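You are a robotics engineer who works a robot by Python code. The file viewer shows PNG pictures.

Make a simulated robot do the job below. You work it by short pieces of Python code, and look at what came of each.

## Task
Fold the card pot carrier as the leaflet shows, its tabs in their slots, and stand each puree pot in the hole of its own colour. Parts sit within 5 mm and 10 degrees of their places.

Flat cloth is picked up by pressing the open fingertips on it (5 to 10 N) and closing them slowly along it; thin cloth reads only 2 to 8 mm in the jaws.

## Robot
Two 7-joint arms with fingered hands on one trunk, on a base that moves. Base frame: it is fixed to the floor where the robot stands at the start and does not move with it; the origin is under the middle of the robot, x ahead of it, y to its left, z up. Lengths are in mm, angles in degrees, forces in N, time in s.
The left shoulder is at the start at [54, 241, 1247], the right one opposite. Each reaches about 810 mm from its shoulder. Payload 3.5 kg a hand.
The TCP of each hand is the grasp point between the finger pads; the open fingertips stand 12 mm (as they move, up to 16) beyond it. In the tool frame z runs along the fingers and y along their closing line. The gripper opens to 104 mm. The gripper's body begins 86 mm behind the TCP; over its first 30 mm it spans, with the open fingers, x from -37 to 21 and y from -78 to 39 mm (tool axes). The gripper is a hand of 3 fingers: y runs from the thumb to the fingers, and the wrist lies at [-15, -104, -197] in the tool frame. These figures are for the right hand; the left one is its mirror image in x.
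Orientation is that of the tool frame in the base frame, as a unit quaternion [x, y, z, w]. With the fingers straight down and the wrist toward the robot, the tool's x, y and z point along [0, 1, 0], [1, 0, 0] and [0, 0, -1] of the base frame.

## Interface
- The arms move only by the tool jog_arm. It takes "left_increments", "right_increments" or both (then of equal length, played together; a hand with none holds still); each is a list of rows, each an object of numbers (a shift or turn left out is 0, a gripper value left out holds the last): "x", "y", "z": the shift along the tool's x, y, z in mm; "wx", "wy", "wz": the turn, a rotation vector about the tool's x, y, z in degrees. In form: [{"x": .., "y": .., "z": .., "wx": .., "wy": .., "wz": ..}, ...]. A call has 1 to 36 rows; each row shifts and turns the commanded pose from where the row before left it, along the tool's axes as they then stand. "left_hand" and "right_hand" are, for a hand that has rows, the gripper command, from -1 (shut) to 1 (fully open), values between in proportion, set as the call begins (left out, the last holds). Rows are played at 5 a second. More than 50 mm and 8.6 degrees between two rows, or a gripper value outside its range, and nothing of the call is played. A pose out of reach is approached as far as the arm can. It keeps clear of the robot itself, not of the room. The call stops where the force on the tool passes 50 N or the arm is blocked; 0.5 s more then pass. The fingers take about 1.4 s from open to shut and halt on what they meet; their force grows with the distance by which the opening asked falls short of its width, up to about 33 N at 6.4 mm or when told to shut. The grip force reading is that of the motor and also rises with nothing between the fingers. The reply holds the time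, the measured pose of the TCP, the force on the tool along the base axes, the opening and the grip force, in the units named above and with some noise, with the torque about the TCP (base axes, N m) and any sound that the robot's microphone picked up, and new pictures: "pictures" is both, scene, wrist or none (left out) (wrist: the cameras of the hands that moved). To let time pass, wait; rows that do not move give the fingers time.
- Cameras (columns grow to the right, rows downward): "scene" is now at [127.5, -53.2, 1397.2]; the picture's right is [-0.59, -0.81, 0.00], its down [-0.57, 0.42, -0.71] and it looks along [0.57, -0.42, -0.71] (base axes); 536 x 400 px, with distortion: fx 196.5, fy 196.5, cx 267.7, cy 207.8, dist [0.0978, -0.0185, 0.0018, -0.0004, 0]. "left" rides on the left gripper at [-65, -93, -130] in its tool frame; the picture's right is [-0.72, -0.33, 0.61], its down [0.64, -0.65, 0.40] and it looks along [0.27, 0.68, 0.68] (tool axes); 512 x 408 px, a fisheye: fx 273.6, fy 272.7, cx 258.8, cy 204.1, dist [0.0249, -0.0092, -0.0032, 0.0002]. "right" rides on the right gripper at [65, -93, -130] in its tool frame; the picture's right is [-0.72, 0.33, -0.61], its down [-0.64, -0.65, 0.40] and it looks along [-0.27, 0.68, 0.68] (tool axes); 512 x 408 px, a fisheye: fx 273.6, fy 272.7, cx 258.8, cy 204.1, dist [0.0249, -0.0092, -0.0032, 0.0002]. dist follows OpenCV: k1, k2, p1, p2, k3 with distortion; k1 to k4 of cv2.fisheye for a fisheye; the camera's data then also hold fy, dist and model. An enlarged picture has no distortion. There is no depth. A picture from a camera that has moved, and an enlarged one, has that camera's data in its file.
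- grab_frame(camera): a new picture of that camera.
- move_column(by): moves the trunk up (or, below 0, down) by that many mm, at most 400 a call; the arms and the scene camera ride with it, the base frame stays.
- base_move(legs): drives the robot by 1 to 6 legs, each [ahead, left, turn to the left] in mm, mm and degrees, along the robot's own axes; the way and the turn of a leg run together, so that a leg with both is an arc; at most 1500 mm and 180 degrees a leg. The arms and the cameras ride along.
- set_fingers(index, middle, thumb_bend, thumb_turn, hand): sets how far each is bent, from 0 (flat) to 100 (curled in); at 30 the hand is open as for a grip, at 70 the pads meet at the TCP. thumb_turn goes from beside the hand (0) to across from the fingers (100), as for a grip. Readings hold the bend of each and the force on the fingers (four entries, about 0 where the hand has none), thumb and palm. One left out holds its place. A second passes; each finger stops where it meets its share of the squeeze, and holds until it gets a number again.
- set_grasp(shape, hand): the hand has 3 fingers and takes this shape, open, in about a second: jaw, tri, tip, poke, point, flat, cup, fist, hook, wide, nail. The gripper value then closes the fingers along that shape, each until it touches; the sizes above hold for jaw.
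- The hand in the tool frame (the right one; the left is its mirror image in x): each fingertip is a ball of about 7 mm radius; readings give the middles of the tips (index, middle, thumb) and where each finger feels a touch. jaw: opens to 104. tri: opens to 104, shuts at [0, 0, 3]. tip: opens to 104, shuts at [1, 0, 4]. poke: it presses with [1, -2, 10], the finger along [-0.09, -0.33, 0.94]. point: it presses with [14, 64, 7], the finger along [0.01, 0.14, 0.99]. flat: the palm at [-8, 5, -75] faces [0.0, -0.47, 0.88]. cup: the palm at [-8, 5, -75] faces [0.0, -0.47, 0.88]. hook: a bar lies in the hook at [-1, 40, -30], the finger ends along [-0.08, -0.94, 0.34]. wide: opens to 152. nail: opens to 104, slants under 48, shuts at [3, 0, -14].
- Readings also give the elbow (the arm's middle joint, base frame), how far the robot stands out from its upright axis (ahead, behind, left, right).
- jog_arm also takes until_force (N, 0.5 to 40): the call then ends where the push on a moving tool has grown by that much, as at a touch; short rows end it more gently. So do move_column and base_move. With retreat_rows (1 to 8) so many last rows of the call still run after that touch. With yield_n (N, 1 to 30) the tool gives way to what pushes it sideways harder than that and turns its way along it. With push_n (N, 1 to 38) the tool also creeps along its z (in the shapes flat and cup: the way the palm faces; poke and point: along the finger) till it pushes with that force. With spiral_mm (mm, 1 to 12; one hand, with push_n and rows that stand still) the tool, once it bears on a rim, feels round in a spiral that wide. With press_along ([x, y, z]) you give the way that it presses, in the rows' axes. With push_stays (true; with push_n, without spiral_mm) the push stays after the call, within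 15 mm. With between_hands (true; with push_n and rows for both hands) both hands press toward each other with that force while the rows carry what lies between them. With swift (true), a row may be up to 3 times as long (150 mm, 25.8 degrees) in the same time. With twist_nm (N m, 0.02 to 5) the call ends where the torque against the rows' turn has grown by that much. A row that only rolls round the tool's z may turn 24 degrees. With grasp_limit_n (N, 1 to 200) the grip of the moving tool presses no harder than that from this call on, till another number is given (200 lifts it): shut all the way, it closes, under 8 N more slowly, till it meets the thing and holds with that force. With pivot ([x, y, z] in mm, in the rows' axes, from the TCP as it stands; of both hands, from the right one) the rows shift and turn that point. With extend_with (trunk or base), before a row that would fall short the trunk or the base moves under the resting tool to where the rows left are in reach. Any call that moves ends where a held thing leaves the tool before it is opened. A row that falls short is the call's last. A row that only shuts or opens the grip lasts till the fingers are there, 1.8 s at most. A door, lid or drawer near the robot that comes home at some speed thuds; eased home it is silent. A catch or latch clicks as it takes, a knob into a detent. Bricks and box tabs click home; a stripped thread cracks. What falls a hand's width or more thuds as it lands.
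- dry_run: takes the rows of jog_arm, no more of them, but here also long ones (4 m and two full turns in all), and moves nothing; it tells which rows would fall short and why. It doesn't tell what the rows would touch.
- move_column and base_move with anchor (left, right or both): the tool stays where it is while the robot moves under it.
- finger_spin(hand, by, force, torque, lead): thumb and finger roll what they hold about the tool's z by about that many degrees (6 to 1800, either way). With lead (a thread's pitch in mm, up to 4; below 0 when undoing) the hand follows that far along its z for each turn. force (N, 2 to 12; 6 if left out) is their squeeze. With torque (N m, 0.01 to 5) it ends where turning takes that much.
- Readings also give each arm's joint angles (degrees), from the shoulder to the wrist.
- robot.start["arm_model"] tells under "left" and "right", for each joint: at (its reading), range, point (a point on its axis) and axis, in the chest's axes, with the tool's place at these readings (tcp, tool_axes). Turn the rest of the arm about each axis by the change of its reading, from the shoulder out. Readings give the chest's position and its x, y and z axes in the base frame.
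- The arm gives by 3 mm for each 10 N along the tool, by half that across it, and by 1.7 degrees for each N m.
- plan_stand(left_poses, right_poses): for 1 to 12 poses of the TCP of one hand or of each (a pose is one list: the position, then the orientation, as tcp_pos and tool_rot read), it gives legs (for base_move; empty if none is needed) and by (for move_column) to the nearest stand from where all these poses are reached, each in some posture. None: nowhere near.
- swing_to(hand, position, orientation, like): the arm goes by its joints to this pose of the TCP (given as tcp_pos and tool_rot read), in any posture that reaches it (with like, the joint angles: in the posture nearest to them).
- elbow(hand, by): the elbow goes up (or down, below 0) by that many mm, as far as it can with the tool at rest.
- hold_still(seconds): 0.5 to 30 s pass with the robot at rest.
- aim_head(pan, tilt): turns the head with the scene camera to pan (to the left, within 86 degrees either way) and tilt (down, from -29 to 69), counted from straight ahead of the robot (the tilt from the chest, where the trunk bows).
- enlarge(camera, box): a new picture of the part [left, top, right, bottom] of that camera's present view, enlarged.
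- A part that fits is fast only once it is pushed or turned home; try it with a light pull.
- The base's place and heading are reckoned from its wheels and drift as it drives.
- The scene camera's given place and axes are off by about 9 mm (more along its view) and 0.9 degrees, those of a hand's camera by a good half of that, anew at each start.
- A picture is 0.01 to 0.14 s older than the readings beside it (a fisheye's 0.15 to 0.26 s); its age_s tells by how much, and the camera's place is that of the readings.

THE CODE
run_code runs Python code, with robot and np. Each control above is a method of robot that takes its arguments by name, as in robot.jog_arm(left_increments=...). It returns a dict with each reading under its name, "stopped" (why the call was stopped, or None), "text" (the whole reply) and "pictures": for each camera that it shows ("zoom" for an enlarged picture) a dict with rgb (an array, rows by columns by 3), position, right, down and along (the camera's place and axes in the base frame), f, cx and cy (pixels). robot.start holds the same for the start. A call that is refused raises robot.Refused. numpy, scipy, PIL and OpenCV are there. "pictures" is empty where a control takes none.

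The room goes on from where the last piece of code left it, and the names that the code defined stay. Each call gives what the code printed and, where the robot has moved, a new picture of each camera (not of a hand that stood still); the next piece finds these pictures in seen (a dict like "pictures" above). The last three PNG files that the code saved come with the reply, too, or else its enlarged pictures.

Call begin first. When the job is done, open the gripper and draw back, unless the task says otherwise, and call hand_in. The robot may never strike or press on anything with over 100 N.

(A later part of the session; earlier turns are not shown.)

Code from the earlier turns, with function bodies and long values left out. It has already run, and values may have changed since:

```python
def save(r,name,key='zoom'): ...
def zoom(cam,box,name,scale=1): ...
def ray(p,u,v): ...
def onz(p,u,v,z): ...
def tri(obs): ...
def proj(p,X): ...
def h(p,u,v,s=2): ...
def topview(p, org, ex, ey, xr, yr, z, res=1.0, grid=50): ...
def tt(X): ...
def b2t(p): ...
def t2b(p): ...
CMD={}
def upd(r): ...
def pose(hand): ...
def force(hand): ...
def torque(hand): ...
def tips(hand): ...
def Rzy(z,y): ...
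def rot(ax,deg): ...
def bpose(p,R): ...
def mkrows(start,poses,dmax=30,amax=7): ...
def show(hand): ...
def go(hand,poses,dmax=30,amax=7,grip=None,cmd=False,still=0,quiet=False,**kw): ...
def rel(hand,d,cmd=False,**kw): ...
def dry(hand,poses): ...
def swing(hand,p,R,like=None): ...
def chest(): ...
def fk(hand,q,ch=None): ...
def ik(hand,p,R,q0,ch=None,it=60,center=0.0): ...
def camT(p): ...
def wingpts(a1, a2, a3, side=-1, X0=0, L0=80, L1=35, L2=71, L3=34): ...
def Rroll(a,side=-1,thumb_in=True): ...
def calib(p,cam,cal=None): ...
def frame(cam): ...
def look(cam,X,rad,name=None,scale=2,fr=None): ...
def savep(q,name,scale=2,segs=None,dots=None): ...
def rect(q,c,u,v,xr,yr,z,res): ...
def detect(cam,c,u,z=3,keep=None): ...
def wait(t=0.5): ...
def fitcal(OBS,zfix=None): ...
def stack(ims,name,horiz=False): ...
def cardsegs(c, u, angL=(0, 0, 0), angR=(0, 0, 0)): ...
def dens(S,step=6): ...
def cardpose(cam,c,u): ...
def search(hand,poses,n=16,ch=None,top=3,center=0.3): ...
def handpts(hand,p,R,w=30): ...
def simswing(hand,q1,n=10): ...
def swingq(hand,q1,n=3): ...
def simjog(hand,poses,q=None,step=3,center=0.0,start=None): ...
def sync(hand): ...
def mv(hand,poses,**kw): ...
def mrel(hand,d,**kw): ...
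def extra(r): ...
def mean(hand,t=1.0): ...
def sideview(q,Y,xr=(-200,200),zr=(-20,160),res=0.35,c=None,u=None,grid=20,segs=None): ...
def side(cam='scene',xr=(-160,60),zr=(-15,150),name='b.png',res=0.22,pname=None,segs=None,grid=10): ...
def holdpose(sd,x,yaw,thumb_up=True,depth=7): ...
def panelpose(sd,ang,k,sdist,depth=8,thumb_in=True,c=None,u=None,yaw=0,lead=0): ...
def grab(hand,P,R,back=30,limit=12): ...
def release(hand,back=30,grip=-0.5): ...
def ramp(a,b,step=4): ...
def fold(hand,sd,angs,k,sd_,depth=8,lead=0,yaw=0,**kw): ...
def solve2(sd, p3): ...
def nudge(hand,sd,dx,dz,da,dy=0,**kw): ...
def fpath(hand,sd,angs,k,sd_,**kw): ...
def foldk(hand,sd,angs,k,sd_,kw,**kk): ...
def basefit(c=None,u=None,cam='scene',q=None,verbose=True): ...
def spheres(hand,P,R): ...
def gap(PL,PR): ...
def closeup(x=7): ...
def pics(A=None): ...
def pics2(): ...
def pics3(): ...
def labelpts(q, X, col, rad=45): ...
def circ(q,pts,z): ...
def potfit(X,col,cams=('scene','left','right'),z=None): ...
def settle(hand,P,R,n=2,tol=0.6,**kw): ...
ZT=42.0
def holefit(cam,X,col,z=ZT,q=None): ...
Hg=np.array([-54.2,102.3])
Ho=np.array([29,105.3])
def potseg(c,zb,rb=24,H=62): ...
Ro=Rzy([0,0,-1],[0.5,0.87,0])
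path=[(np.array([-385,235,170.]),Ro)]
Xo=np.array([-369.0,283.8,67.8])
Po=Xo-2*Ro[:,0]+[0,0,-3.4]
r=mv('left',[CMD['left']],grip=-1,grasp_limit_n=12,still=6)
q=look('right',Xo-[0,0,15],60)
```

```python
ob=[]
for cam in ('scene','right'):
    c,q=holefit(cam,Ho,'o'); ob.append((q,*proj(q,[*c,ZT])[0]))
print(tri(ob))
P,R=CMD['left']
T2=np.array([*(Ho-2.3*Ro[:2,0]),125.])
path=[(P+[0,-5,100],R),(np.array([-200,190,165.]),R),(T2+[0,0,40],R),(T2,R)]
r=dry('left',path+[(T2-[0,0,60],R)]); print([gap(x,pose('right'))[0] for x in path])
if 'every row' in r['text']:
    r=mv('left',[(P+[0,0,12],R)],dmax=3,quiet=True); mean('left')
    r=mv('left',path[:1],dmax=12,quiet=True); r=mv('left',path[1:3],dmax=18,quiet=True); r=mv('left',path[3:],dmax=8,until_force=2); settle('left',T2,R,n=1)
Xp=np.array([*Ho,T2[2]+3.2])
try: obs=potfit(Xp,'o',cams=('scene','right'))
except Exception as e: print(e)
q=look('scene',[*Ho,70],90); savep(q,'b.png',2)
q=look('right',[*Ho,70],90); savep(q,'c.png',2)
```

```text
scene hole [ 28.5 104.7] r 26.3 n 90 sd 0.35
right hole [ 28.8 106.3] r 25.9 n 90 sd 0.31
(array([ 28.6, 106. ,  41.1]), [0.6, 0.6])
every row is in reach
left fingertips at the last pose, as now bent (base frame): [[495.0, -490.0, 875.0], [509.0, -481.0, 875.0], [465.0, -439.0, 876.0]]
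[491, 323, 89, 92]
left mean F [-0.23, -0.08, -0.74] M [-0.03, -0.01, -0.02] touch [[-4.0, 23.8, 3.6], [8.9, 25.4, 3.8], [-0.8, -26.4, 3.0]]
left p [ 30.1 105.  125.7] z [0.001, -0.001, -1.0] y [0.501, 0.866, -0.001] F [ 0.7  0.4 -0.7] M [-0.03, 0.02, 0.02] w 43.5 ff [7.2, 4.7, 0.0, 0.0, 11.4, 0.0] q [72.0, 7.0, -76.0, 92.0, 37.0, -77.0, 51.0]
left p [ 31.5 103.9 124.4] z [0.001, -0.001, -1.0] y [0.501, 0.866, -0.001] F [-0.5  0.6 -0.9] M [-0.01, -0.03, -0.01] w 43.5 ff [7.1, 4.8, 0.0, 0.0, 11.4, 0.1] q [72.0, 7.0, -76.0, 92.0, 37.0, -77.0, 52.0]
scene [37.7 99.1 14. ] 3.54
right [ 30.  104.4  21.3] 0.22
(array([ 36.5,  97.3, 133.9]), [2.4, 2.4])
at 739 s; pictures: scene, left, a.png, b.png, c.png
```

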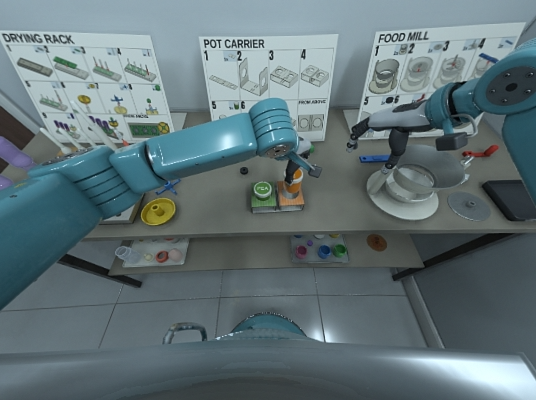

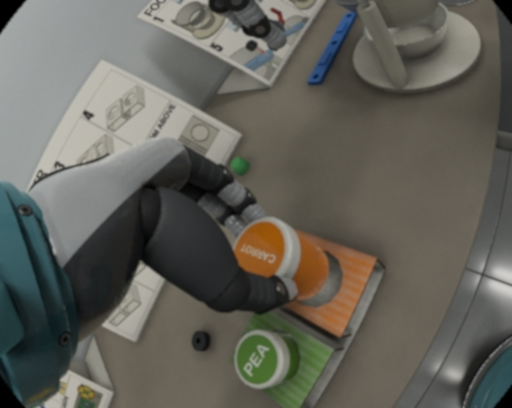

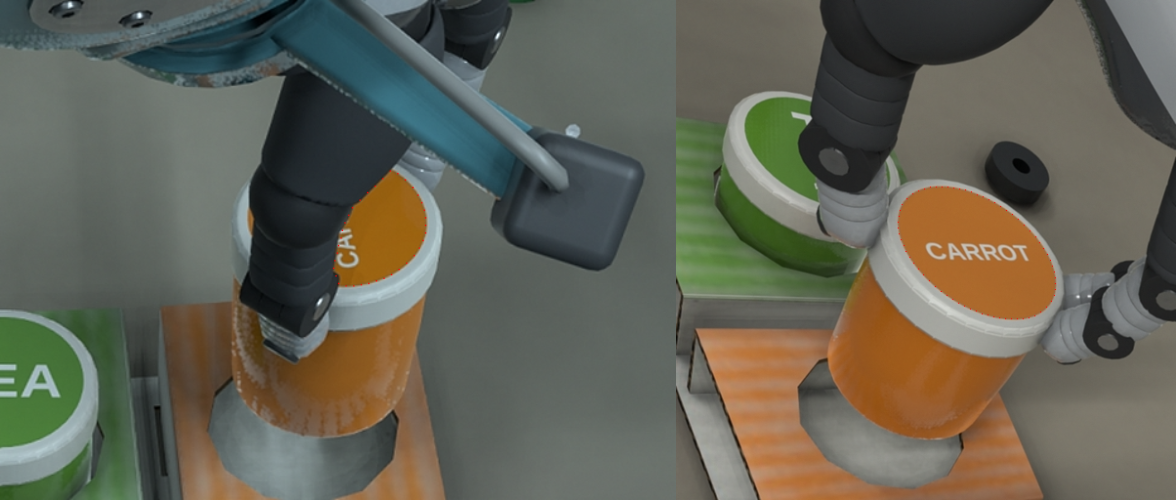

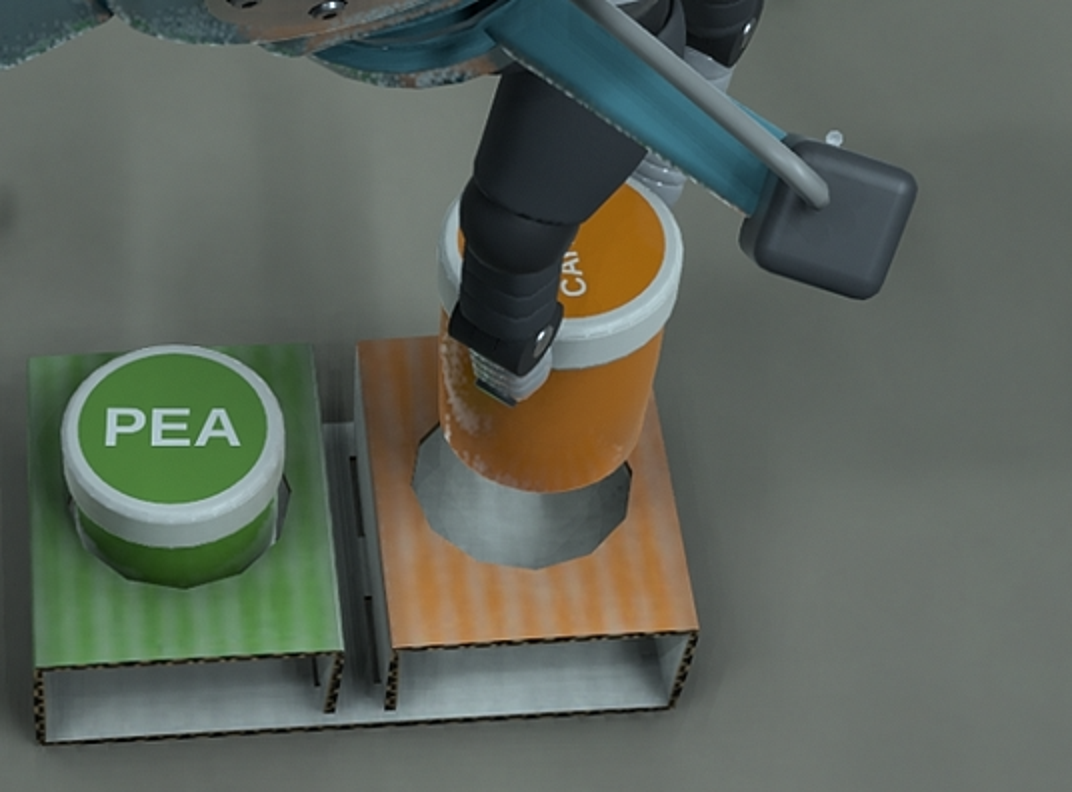

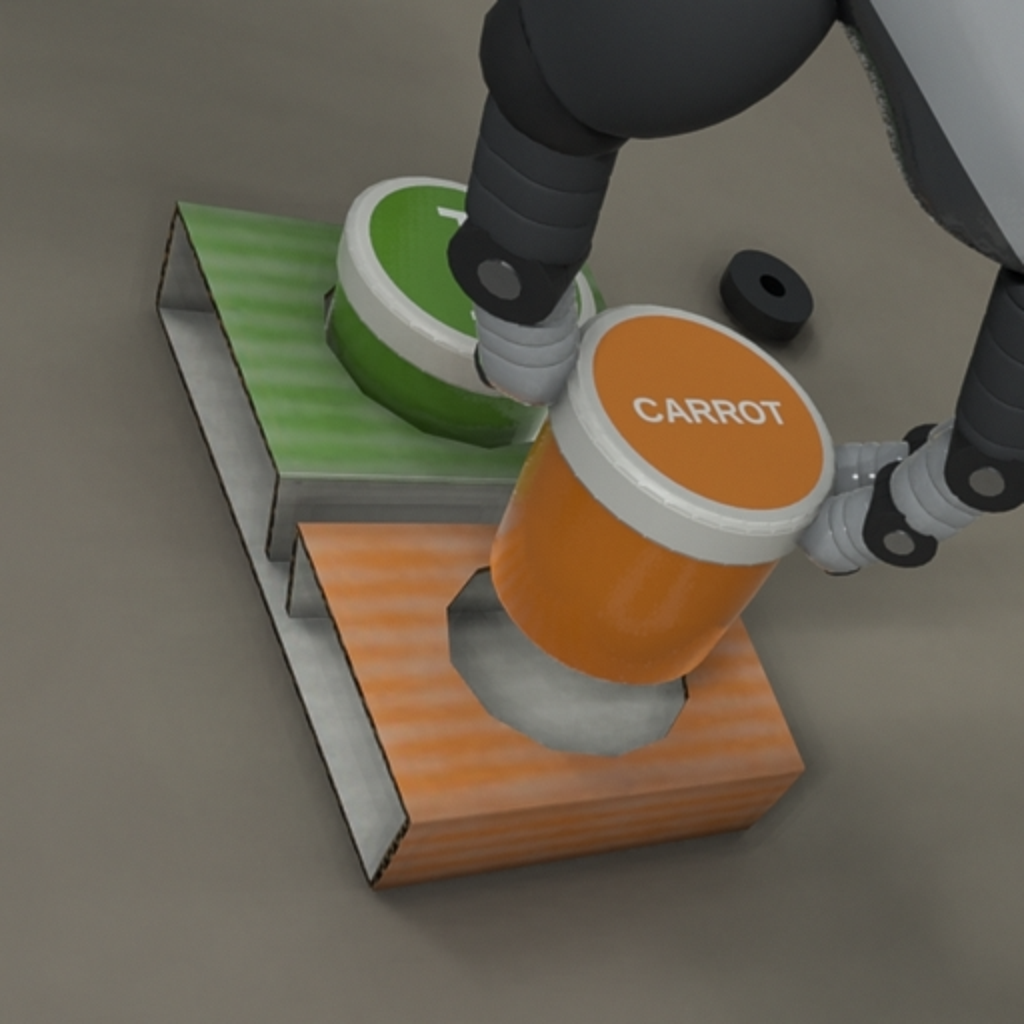

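```python
r=mrel('left',np.array([-1.2,1.2,-21]),dmax=3,until_force=1.5); mean('left')
z=pose('left')[0][2]-64.7+5.5
t=np.radians(np.arange(0,361,10))
def ring(c,r_,z): return np.stack([c[0]+r_*np.cos(t),c[1]+r_*np.sin(t),0*t+z],1)
q=look('scene',[*Ho,65],55); savep(q,'a.png',2,segs=[ring((28.5,104.7),23.5,z+4),ring((28.5,104.7),25.7,z+52)])
q=look('right',[*Ho,65],55); savep(q,'b.png',2,segs=[ring((28.8,106.3),23.5,z+4),ring((28.8,106.3),25.7,z+52)])
q=look('left',[*Ho,55],55); savep(q,'c.png',2)
```

```text
left p [ 29.8 106.6 105.5] z [0.001, -0.001, -1.0] y [0.501, 0.866, -0.001] F [-0.1  0.5 -0.3] M [-0.03, 0.01, 0.02] w 43.5 ff [7.1, 4.8, 0.0, 0.1, 11.4, 0.0] q [70.0, 7.0, -77.0, 91.0, 35.0, -75.0, 51.0]
left mean F [-0.13, 0.02, -1.14] M [-0.0, -0.04, -0.01] touch [[-4.6, 24.2, 4.1], [8.7, 24.8, 4.7], [-1.1, -26.0, 2.9]]
at 742 s; pictures: scene, left, a.png, b.png, c.png
```

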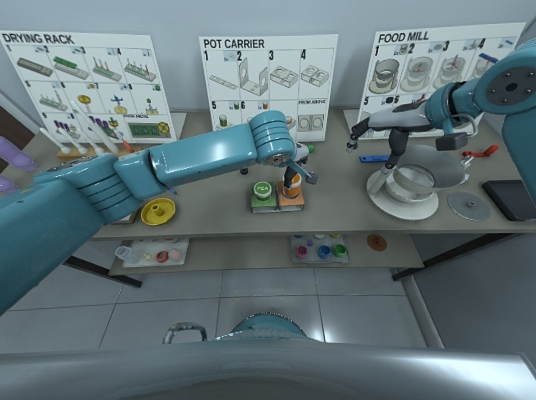

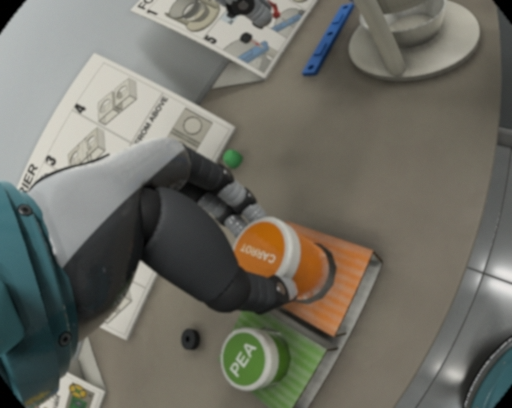

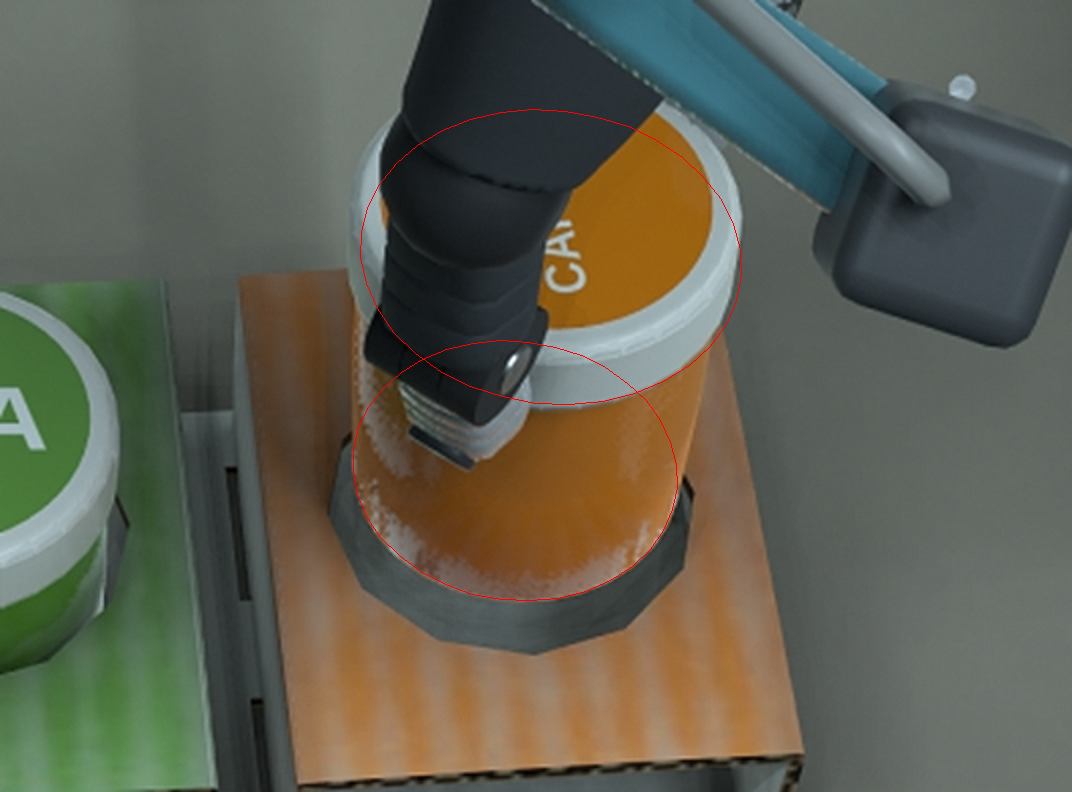

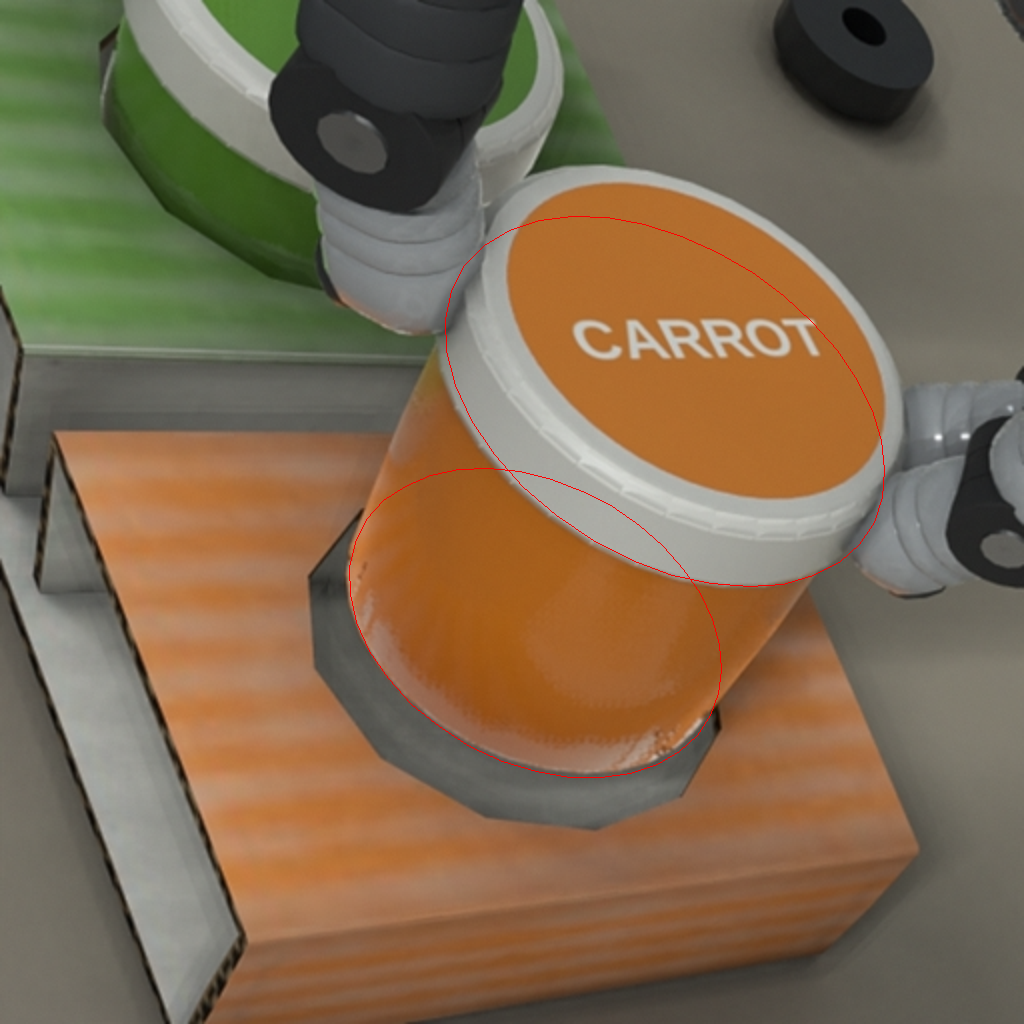

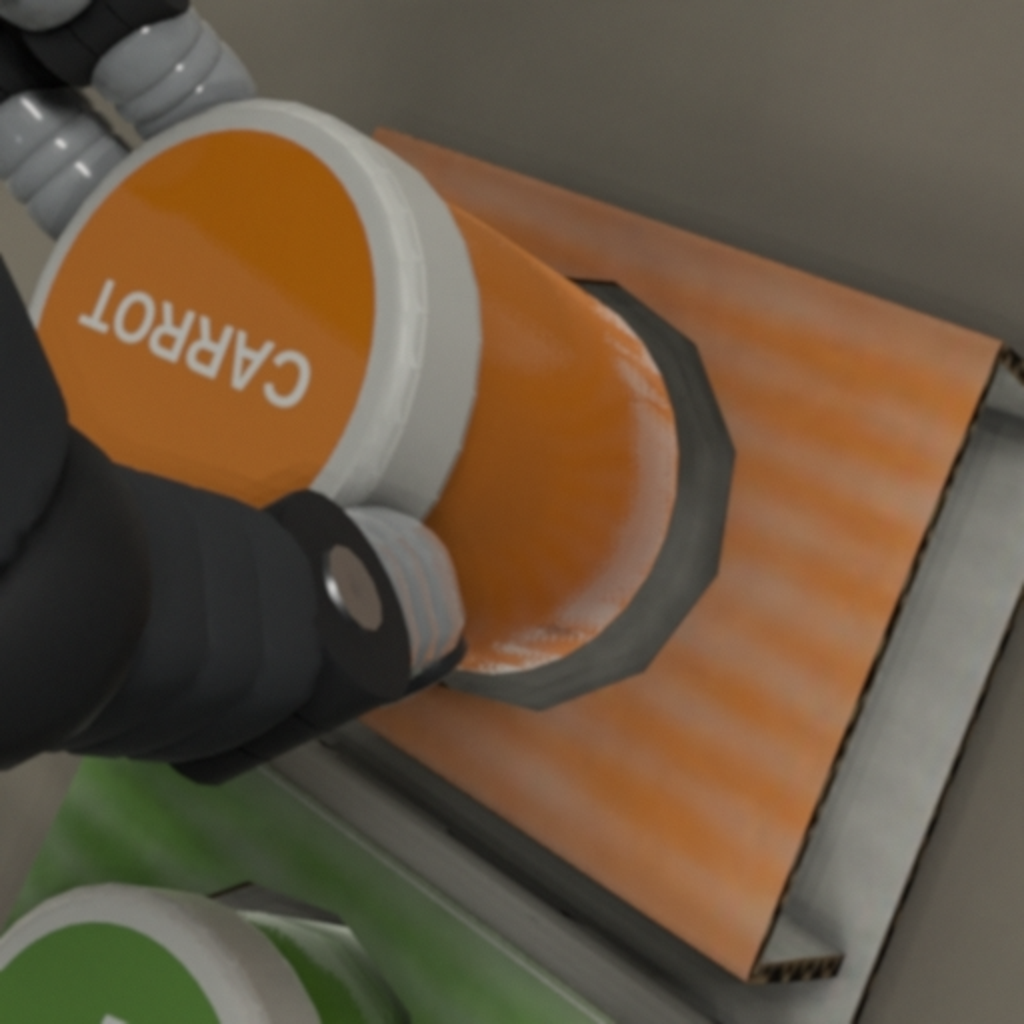

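```python
r=mrel('left',np.array([0,0,-31]),dmax=2.5,until_force=2); mean('left')
if not r.get('stopped'):
    r=mrel('left',np.array([0,0,-10]),dmax=0.8,until_force=2); mean('left')
q=look('scene',[*Ho,45],70); savep(q,'a.png',2)
q=look('right',[*Ho,45],70); savep(q,'b.png',2)
```

```text
left p [ 30.9 106.5  72.8] z [0.001, -0.001, -1.0] y [0.501, 0.866, -0.001] F [ 0.7  0.3 -1.2] M [0.0, 0.02, -0.02] w 43.5 ff [7.0, 4.7, 0.0, 0.1, 11.4, 0.0] q [68.0, 7.0, -79.0, 88.0, 33.0, -71.0, 52.0]
left mean F [-0.17, -0.08, -0.79] M [0.0, -0.01, -0.04] touch [[-4.3, 24.4, 4.0], [9.2, 25.4, 4.4], [-0.5, -25.6, 2.4]]
STOPPED: stopped in row 11 (left hand): the force on the tool changed by as much as was asked; the commanded pose now lies on the row's line, as far along as the tool got
left p [ 31.3 106.5  67.3] z [0.001, -0.001, -1.0] y [0.501, 0.866, -0.001] F [-0.5 -1.   0.5] M [-0.02, -0.04, 0.0] w 43.5 ff [7.2, 4.6, 0.0, 0.0, 11.6, 0.0] q [67.0, 7.0, -80.0, 87.0, 32.0, -70.0, 52.0]
left mean F [0.24, 0.04, 0.03] M [0.01, 0.0, 0.0] touch [[-4.0, 23.6, 4.4], [9.8, 25.1, 4.1], [-0.9, -25.9, 2.2]]
at 750 s; pictures: scene, left, a.png, b.png
```

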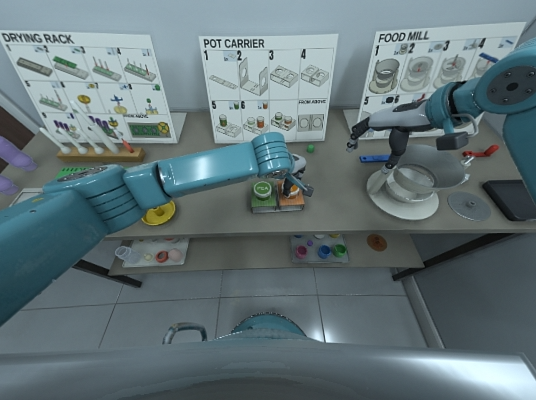

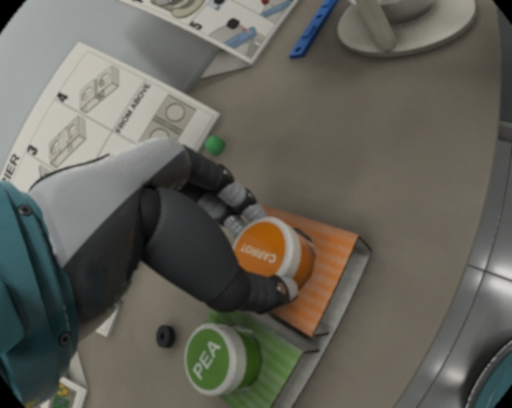

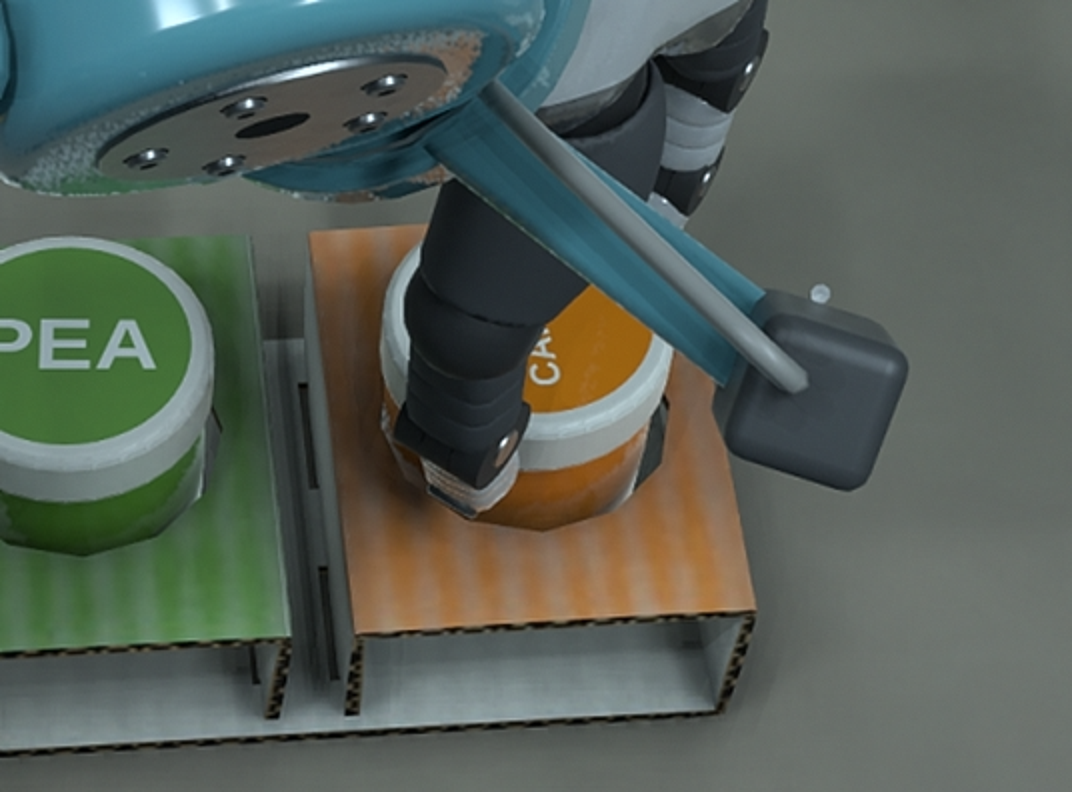

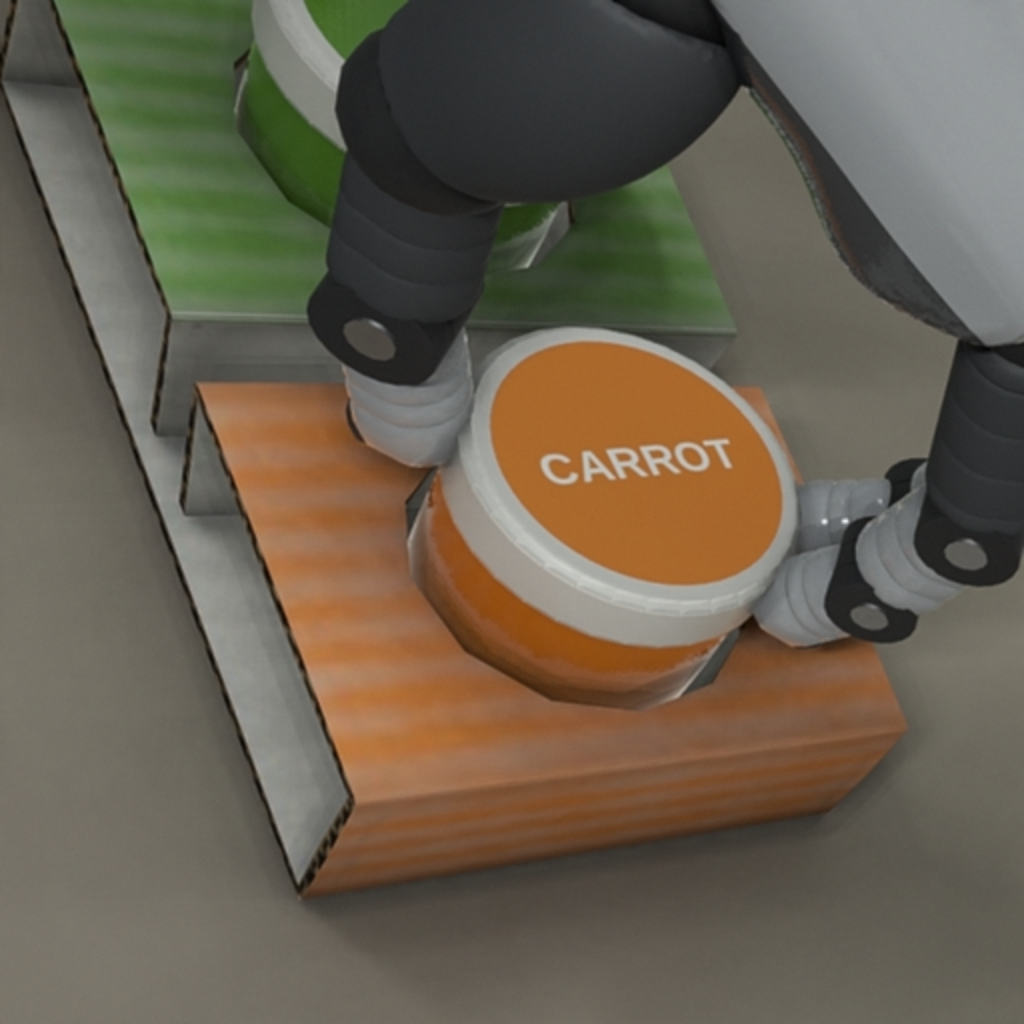

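```python
r=mv('left',[CMD['left']],grip=0.42,still=6); r=mean('left')
if r.get('left_touch') is None:
    r=mrel('left',np.array([0,0,55]),dmax=6,until_force=2)
    path=[(np.array([0,95,170.]),Ro),(np.array([-190,70,180.]),Ro)]
    r=dry('left',path)
    if 'every row' in r['text']: r=mv('left',path,dmax=20,grip=1)
wait(2.0)
print('green'); obs=potfit([*Hg,70.5],'g',cams=('scene','left','right'))
print('orange'); obs=potfit([*Ho,70.5],'o',cams=('scene','left','right'))
q=look('scene',[-12,104,40],100); savep(q,'b.png',2)
q=look('scene',[-45,400,150],210); savep(q,'c.png',2)
```

```text
left p [ 30.4 106.8  66.6] z [0.001, -0.001, -1.0] y [0.501, 0.866, -0.001] F [ 0.1 -0.5  0.2] M [-0.01, 0.01, 0.0] w 74.7 ff [0.0, 0.0, 0.0, 0.0, 0.1, 0.0] q [67.0, 7.0, -80.0, 88.0, 32.0, -70.0, 52.0]
left mean F [-0.01, 0.14, -0.01] M [-0.01, 0.01, -0.02] touch None
left p [ 32.4 105.5 123.2] z [0.001, -0.001, -1.0] y [0.501, 0.866, -0.001] F [-0.3 -0.   0.1] M [0.01, -0.01, -0.02] w 74.8 ff [0.1, 0.1, 0.0, 0.0, 0.0, 0.0] q [72.0, 7.0, -76.0, 91.0, 37.0, -77.0, 51.0]
every row is in reach
left fingertips at the last pose, as now bent (base frame): [[564.0, -284.0, 990.0], [577.0, -274.0, 990.0], [516.0, -209.0, 990.0]]
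left p [-188.9   71.2  179.9] z [0.004, 0.004, -1.0] y [0.501, 0.866, 0.006] F [ 0.1  0.5 -0.2] M [0.0, -0.01, 0.01] w 99.0 ff [0.1, 0.0, 0.0, 0.0, 0.1, 0.1] q [69.0, 49.0, -63.0, 126.0, 54.0, -76.0, 42.0]
green
scene [-55.4 100.8  21.8] 0.13
left [-55.8 100.8  21.6] 0.08
right [-53.9 102.1  21.8] 0.11
(array([-55.2, 102.2,  69. ]), [0.3, 0.5, 0.6])
orange
scene [ 26.8 105.3  21.7] 0.12
left [ 25.8 105.1  21.6] 0.1
right [ 27.7 106.5  21.7] 0.1
(array([ 27.1, 106.5,  69.2]), [0.2, 0.5, 0.7])
at 761 s; pictures: scene, left, a.png, b.png, c.png
```

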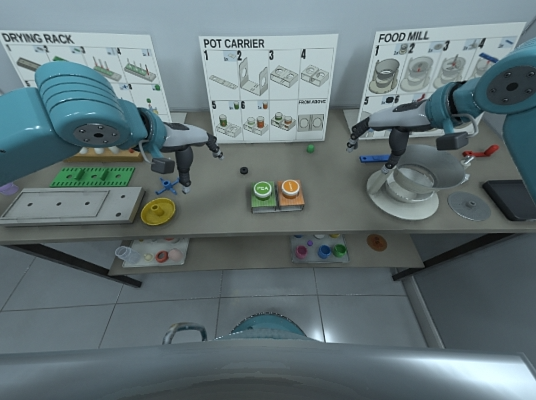

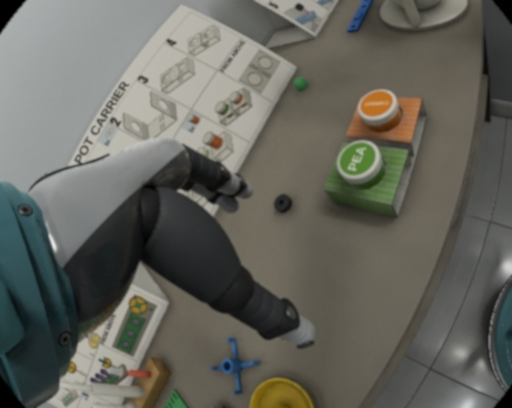

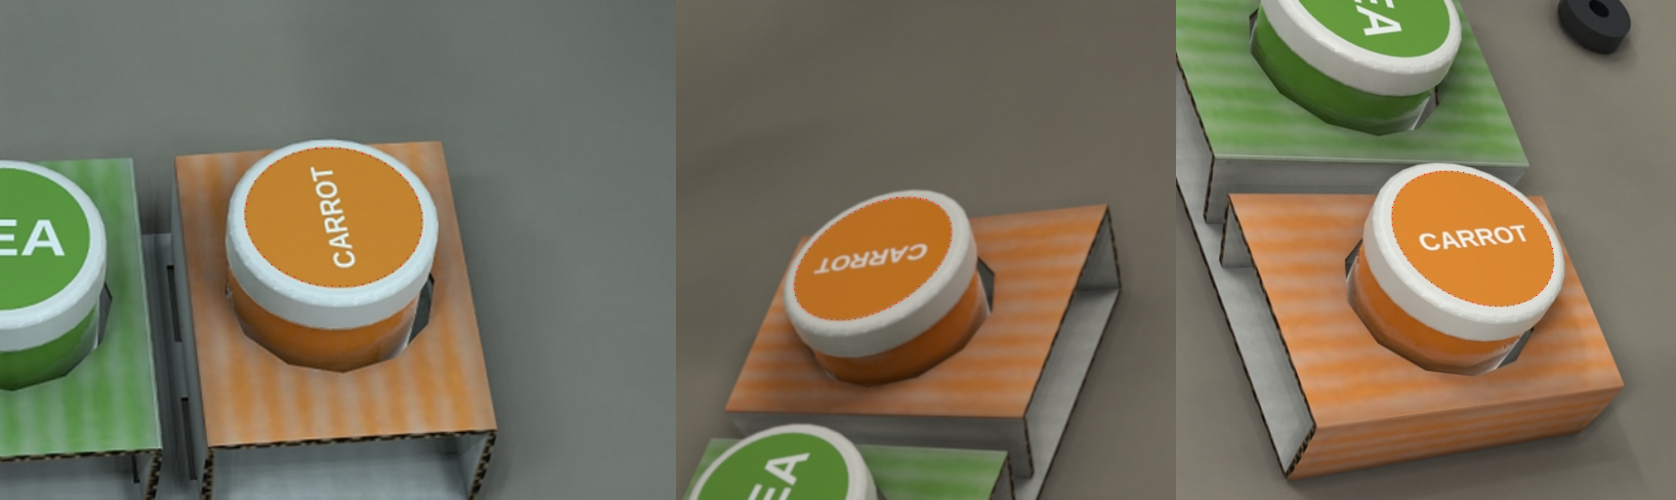

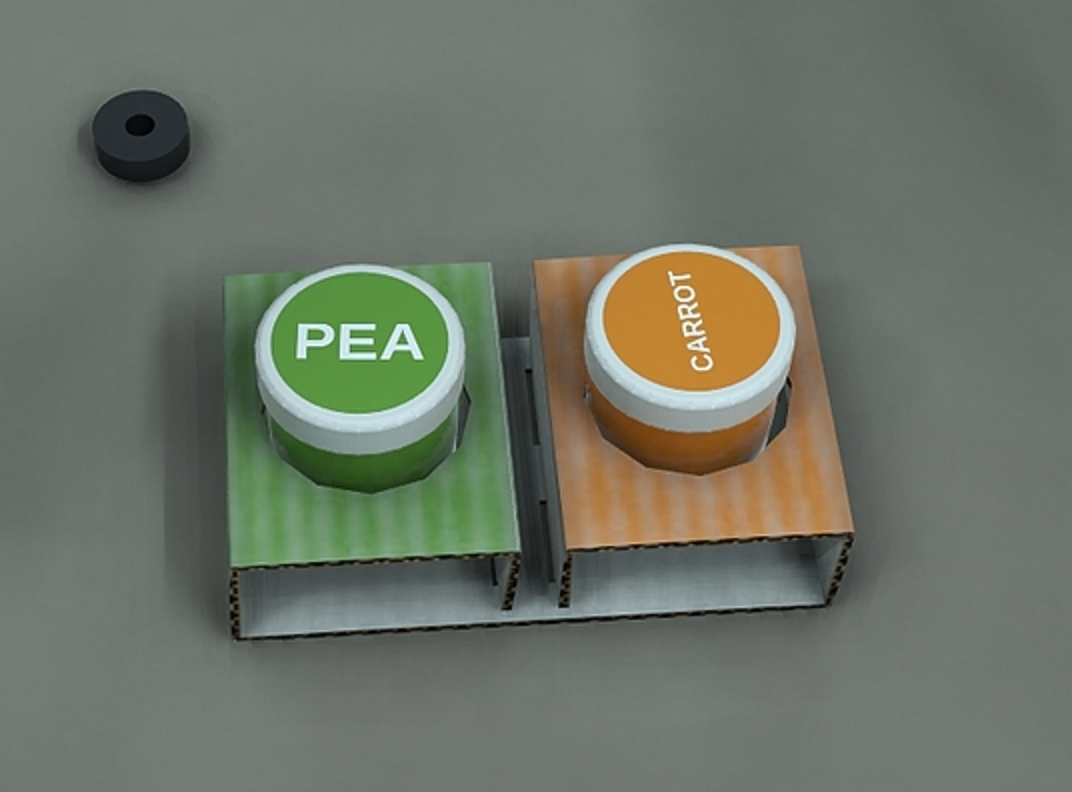

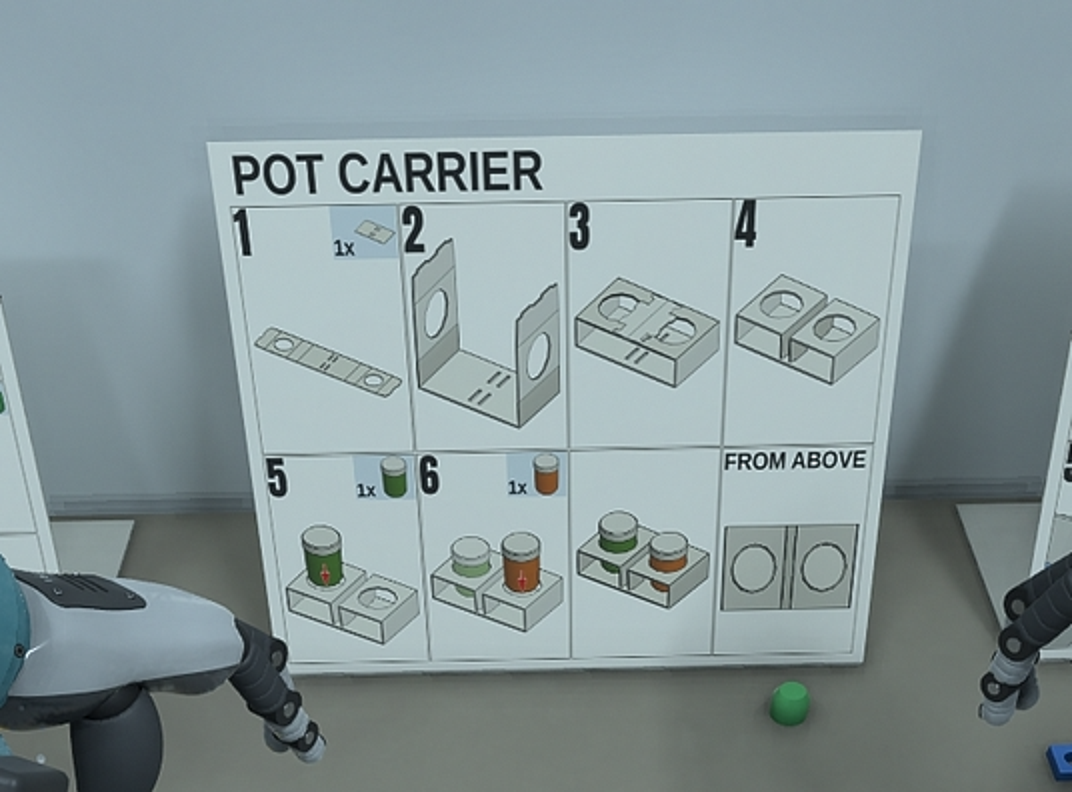

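```python
sync('right'); r=mv('right',[CMD['right']],grip=1,still=4,quiet=True)
r=upd(robot.base_move(legs=[[-300,0,0]])); extra(r)
r=upd(robot.aim_head(pan=-4,tilt=45)); wait(3.0)
cc=np.array([-12.8,103.6,8.3]); cu=rot('z',2.1)@np.array([1.,0,0])
cc,cu=basefit()
q=side(name='a.png',xr=(-100,100),zr=(-10,130),res=0.18,grid=10)
q=look('scene',[-12,104,35],105); savep(q,'b.png',2)
qn=frame('scene'); topview(qn,(0,0),(1,0),(0,1),(-450,300),(-60,400),6.0,res=0.75,grid=50).save('c.png')
show('left'); show('right')
```

```text
base [-10.  104.5   8.3] yaw 2.32 slots [2.9] edge pts 145 span 151.0
left p [-199.1 -226.8  180.1] z [0.003, 0.003, -1.0] y [0.488, 0.873, 0.004] F [0.5 0.1 0.5] M [-0.02, -0.05, 0.0] w 99.0 ff [0.1, 0.1, 0.0, 0.1, 0.0, 0.0] q [69.0, 49.0, -63.0, 126.0, 54.0, -76.0, 42.0]
right p [ 182.3 -203.3  191. ] z [-0.002, 0.007, -1.0] y [-0.601, 0.799, 0.007] F [-0.3  0.1  0.2] M [-0.03, -0.01, 0.05] w 98.1 ff [0.1, 0.0, 0.0, 0.1, 0.0, 0.0] q [44.0, 46.0, -21.0, 115.0, 63.0, -86.0, 2.0]
at 776 s; pictures: scene, right, left, a.png, b.png, c.png
```

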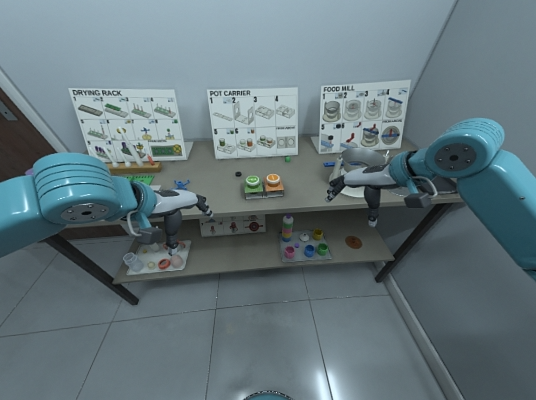

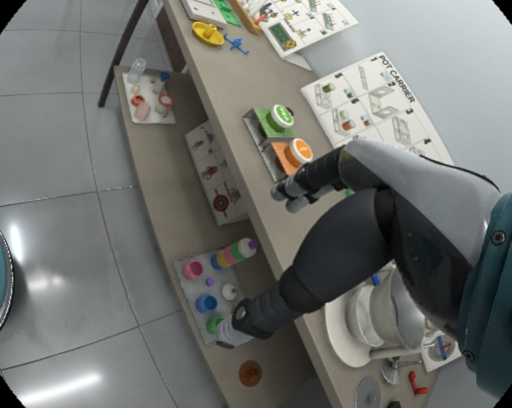

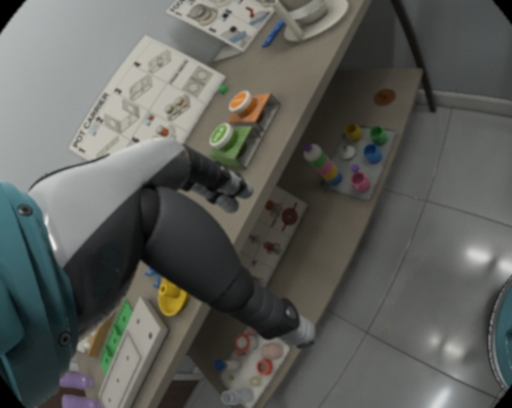

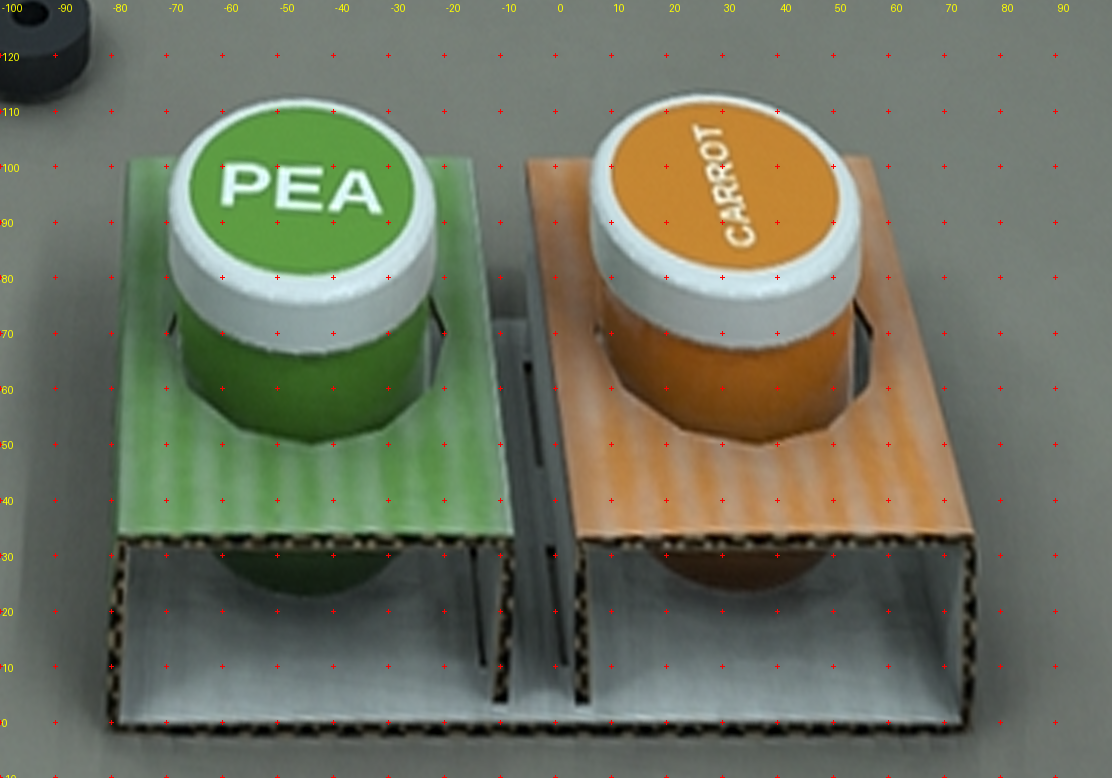

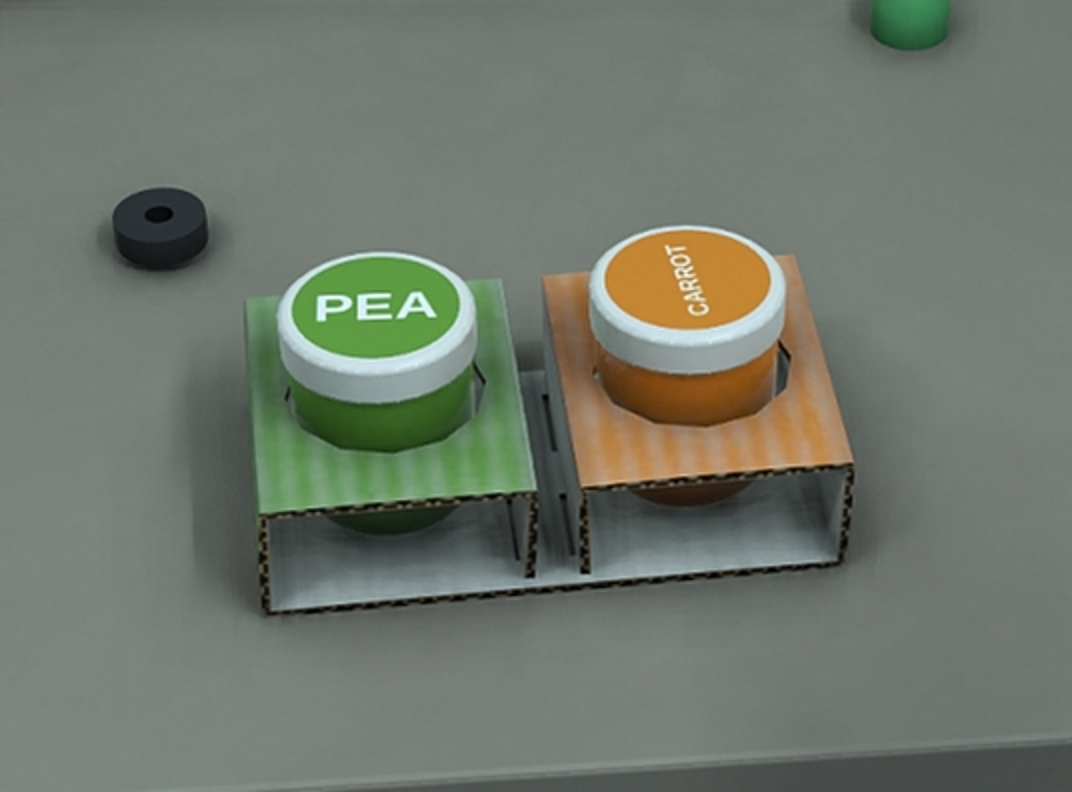

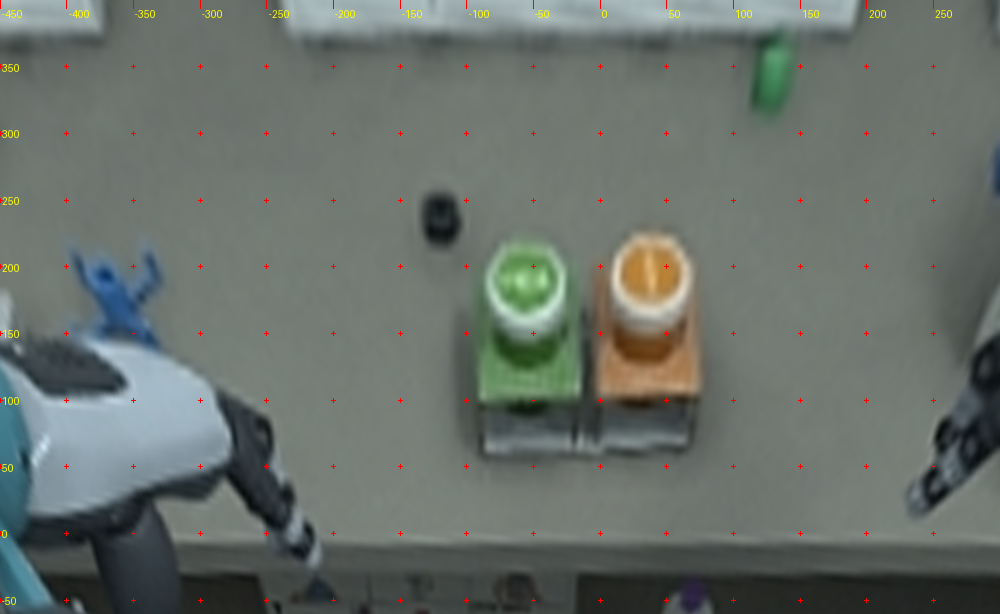

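Request:
hand_in()

```text
Handed in.
```

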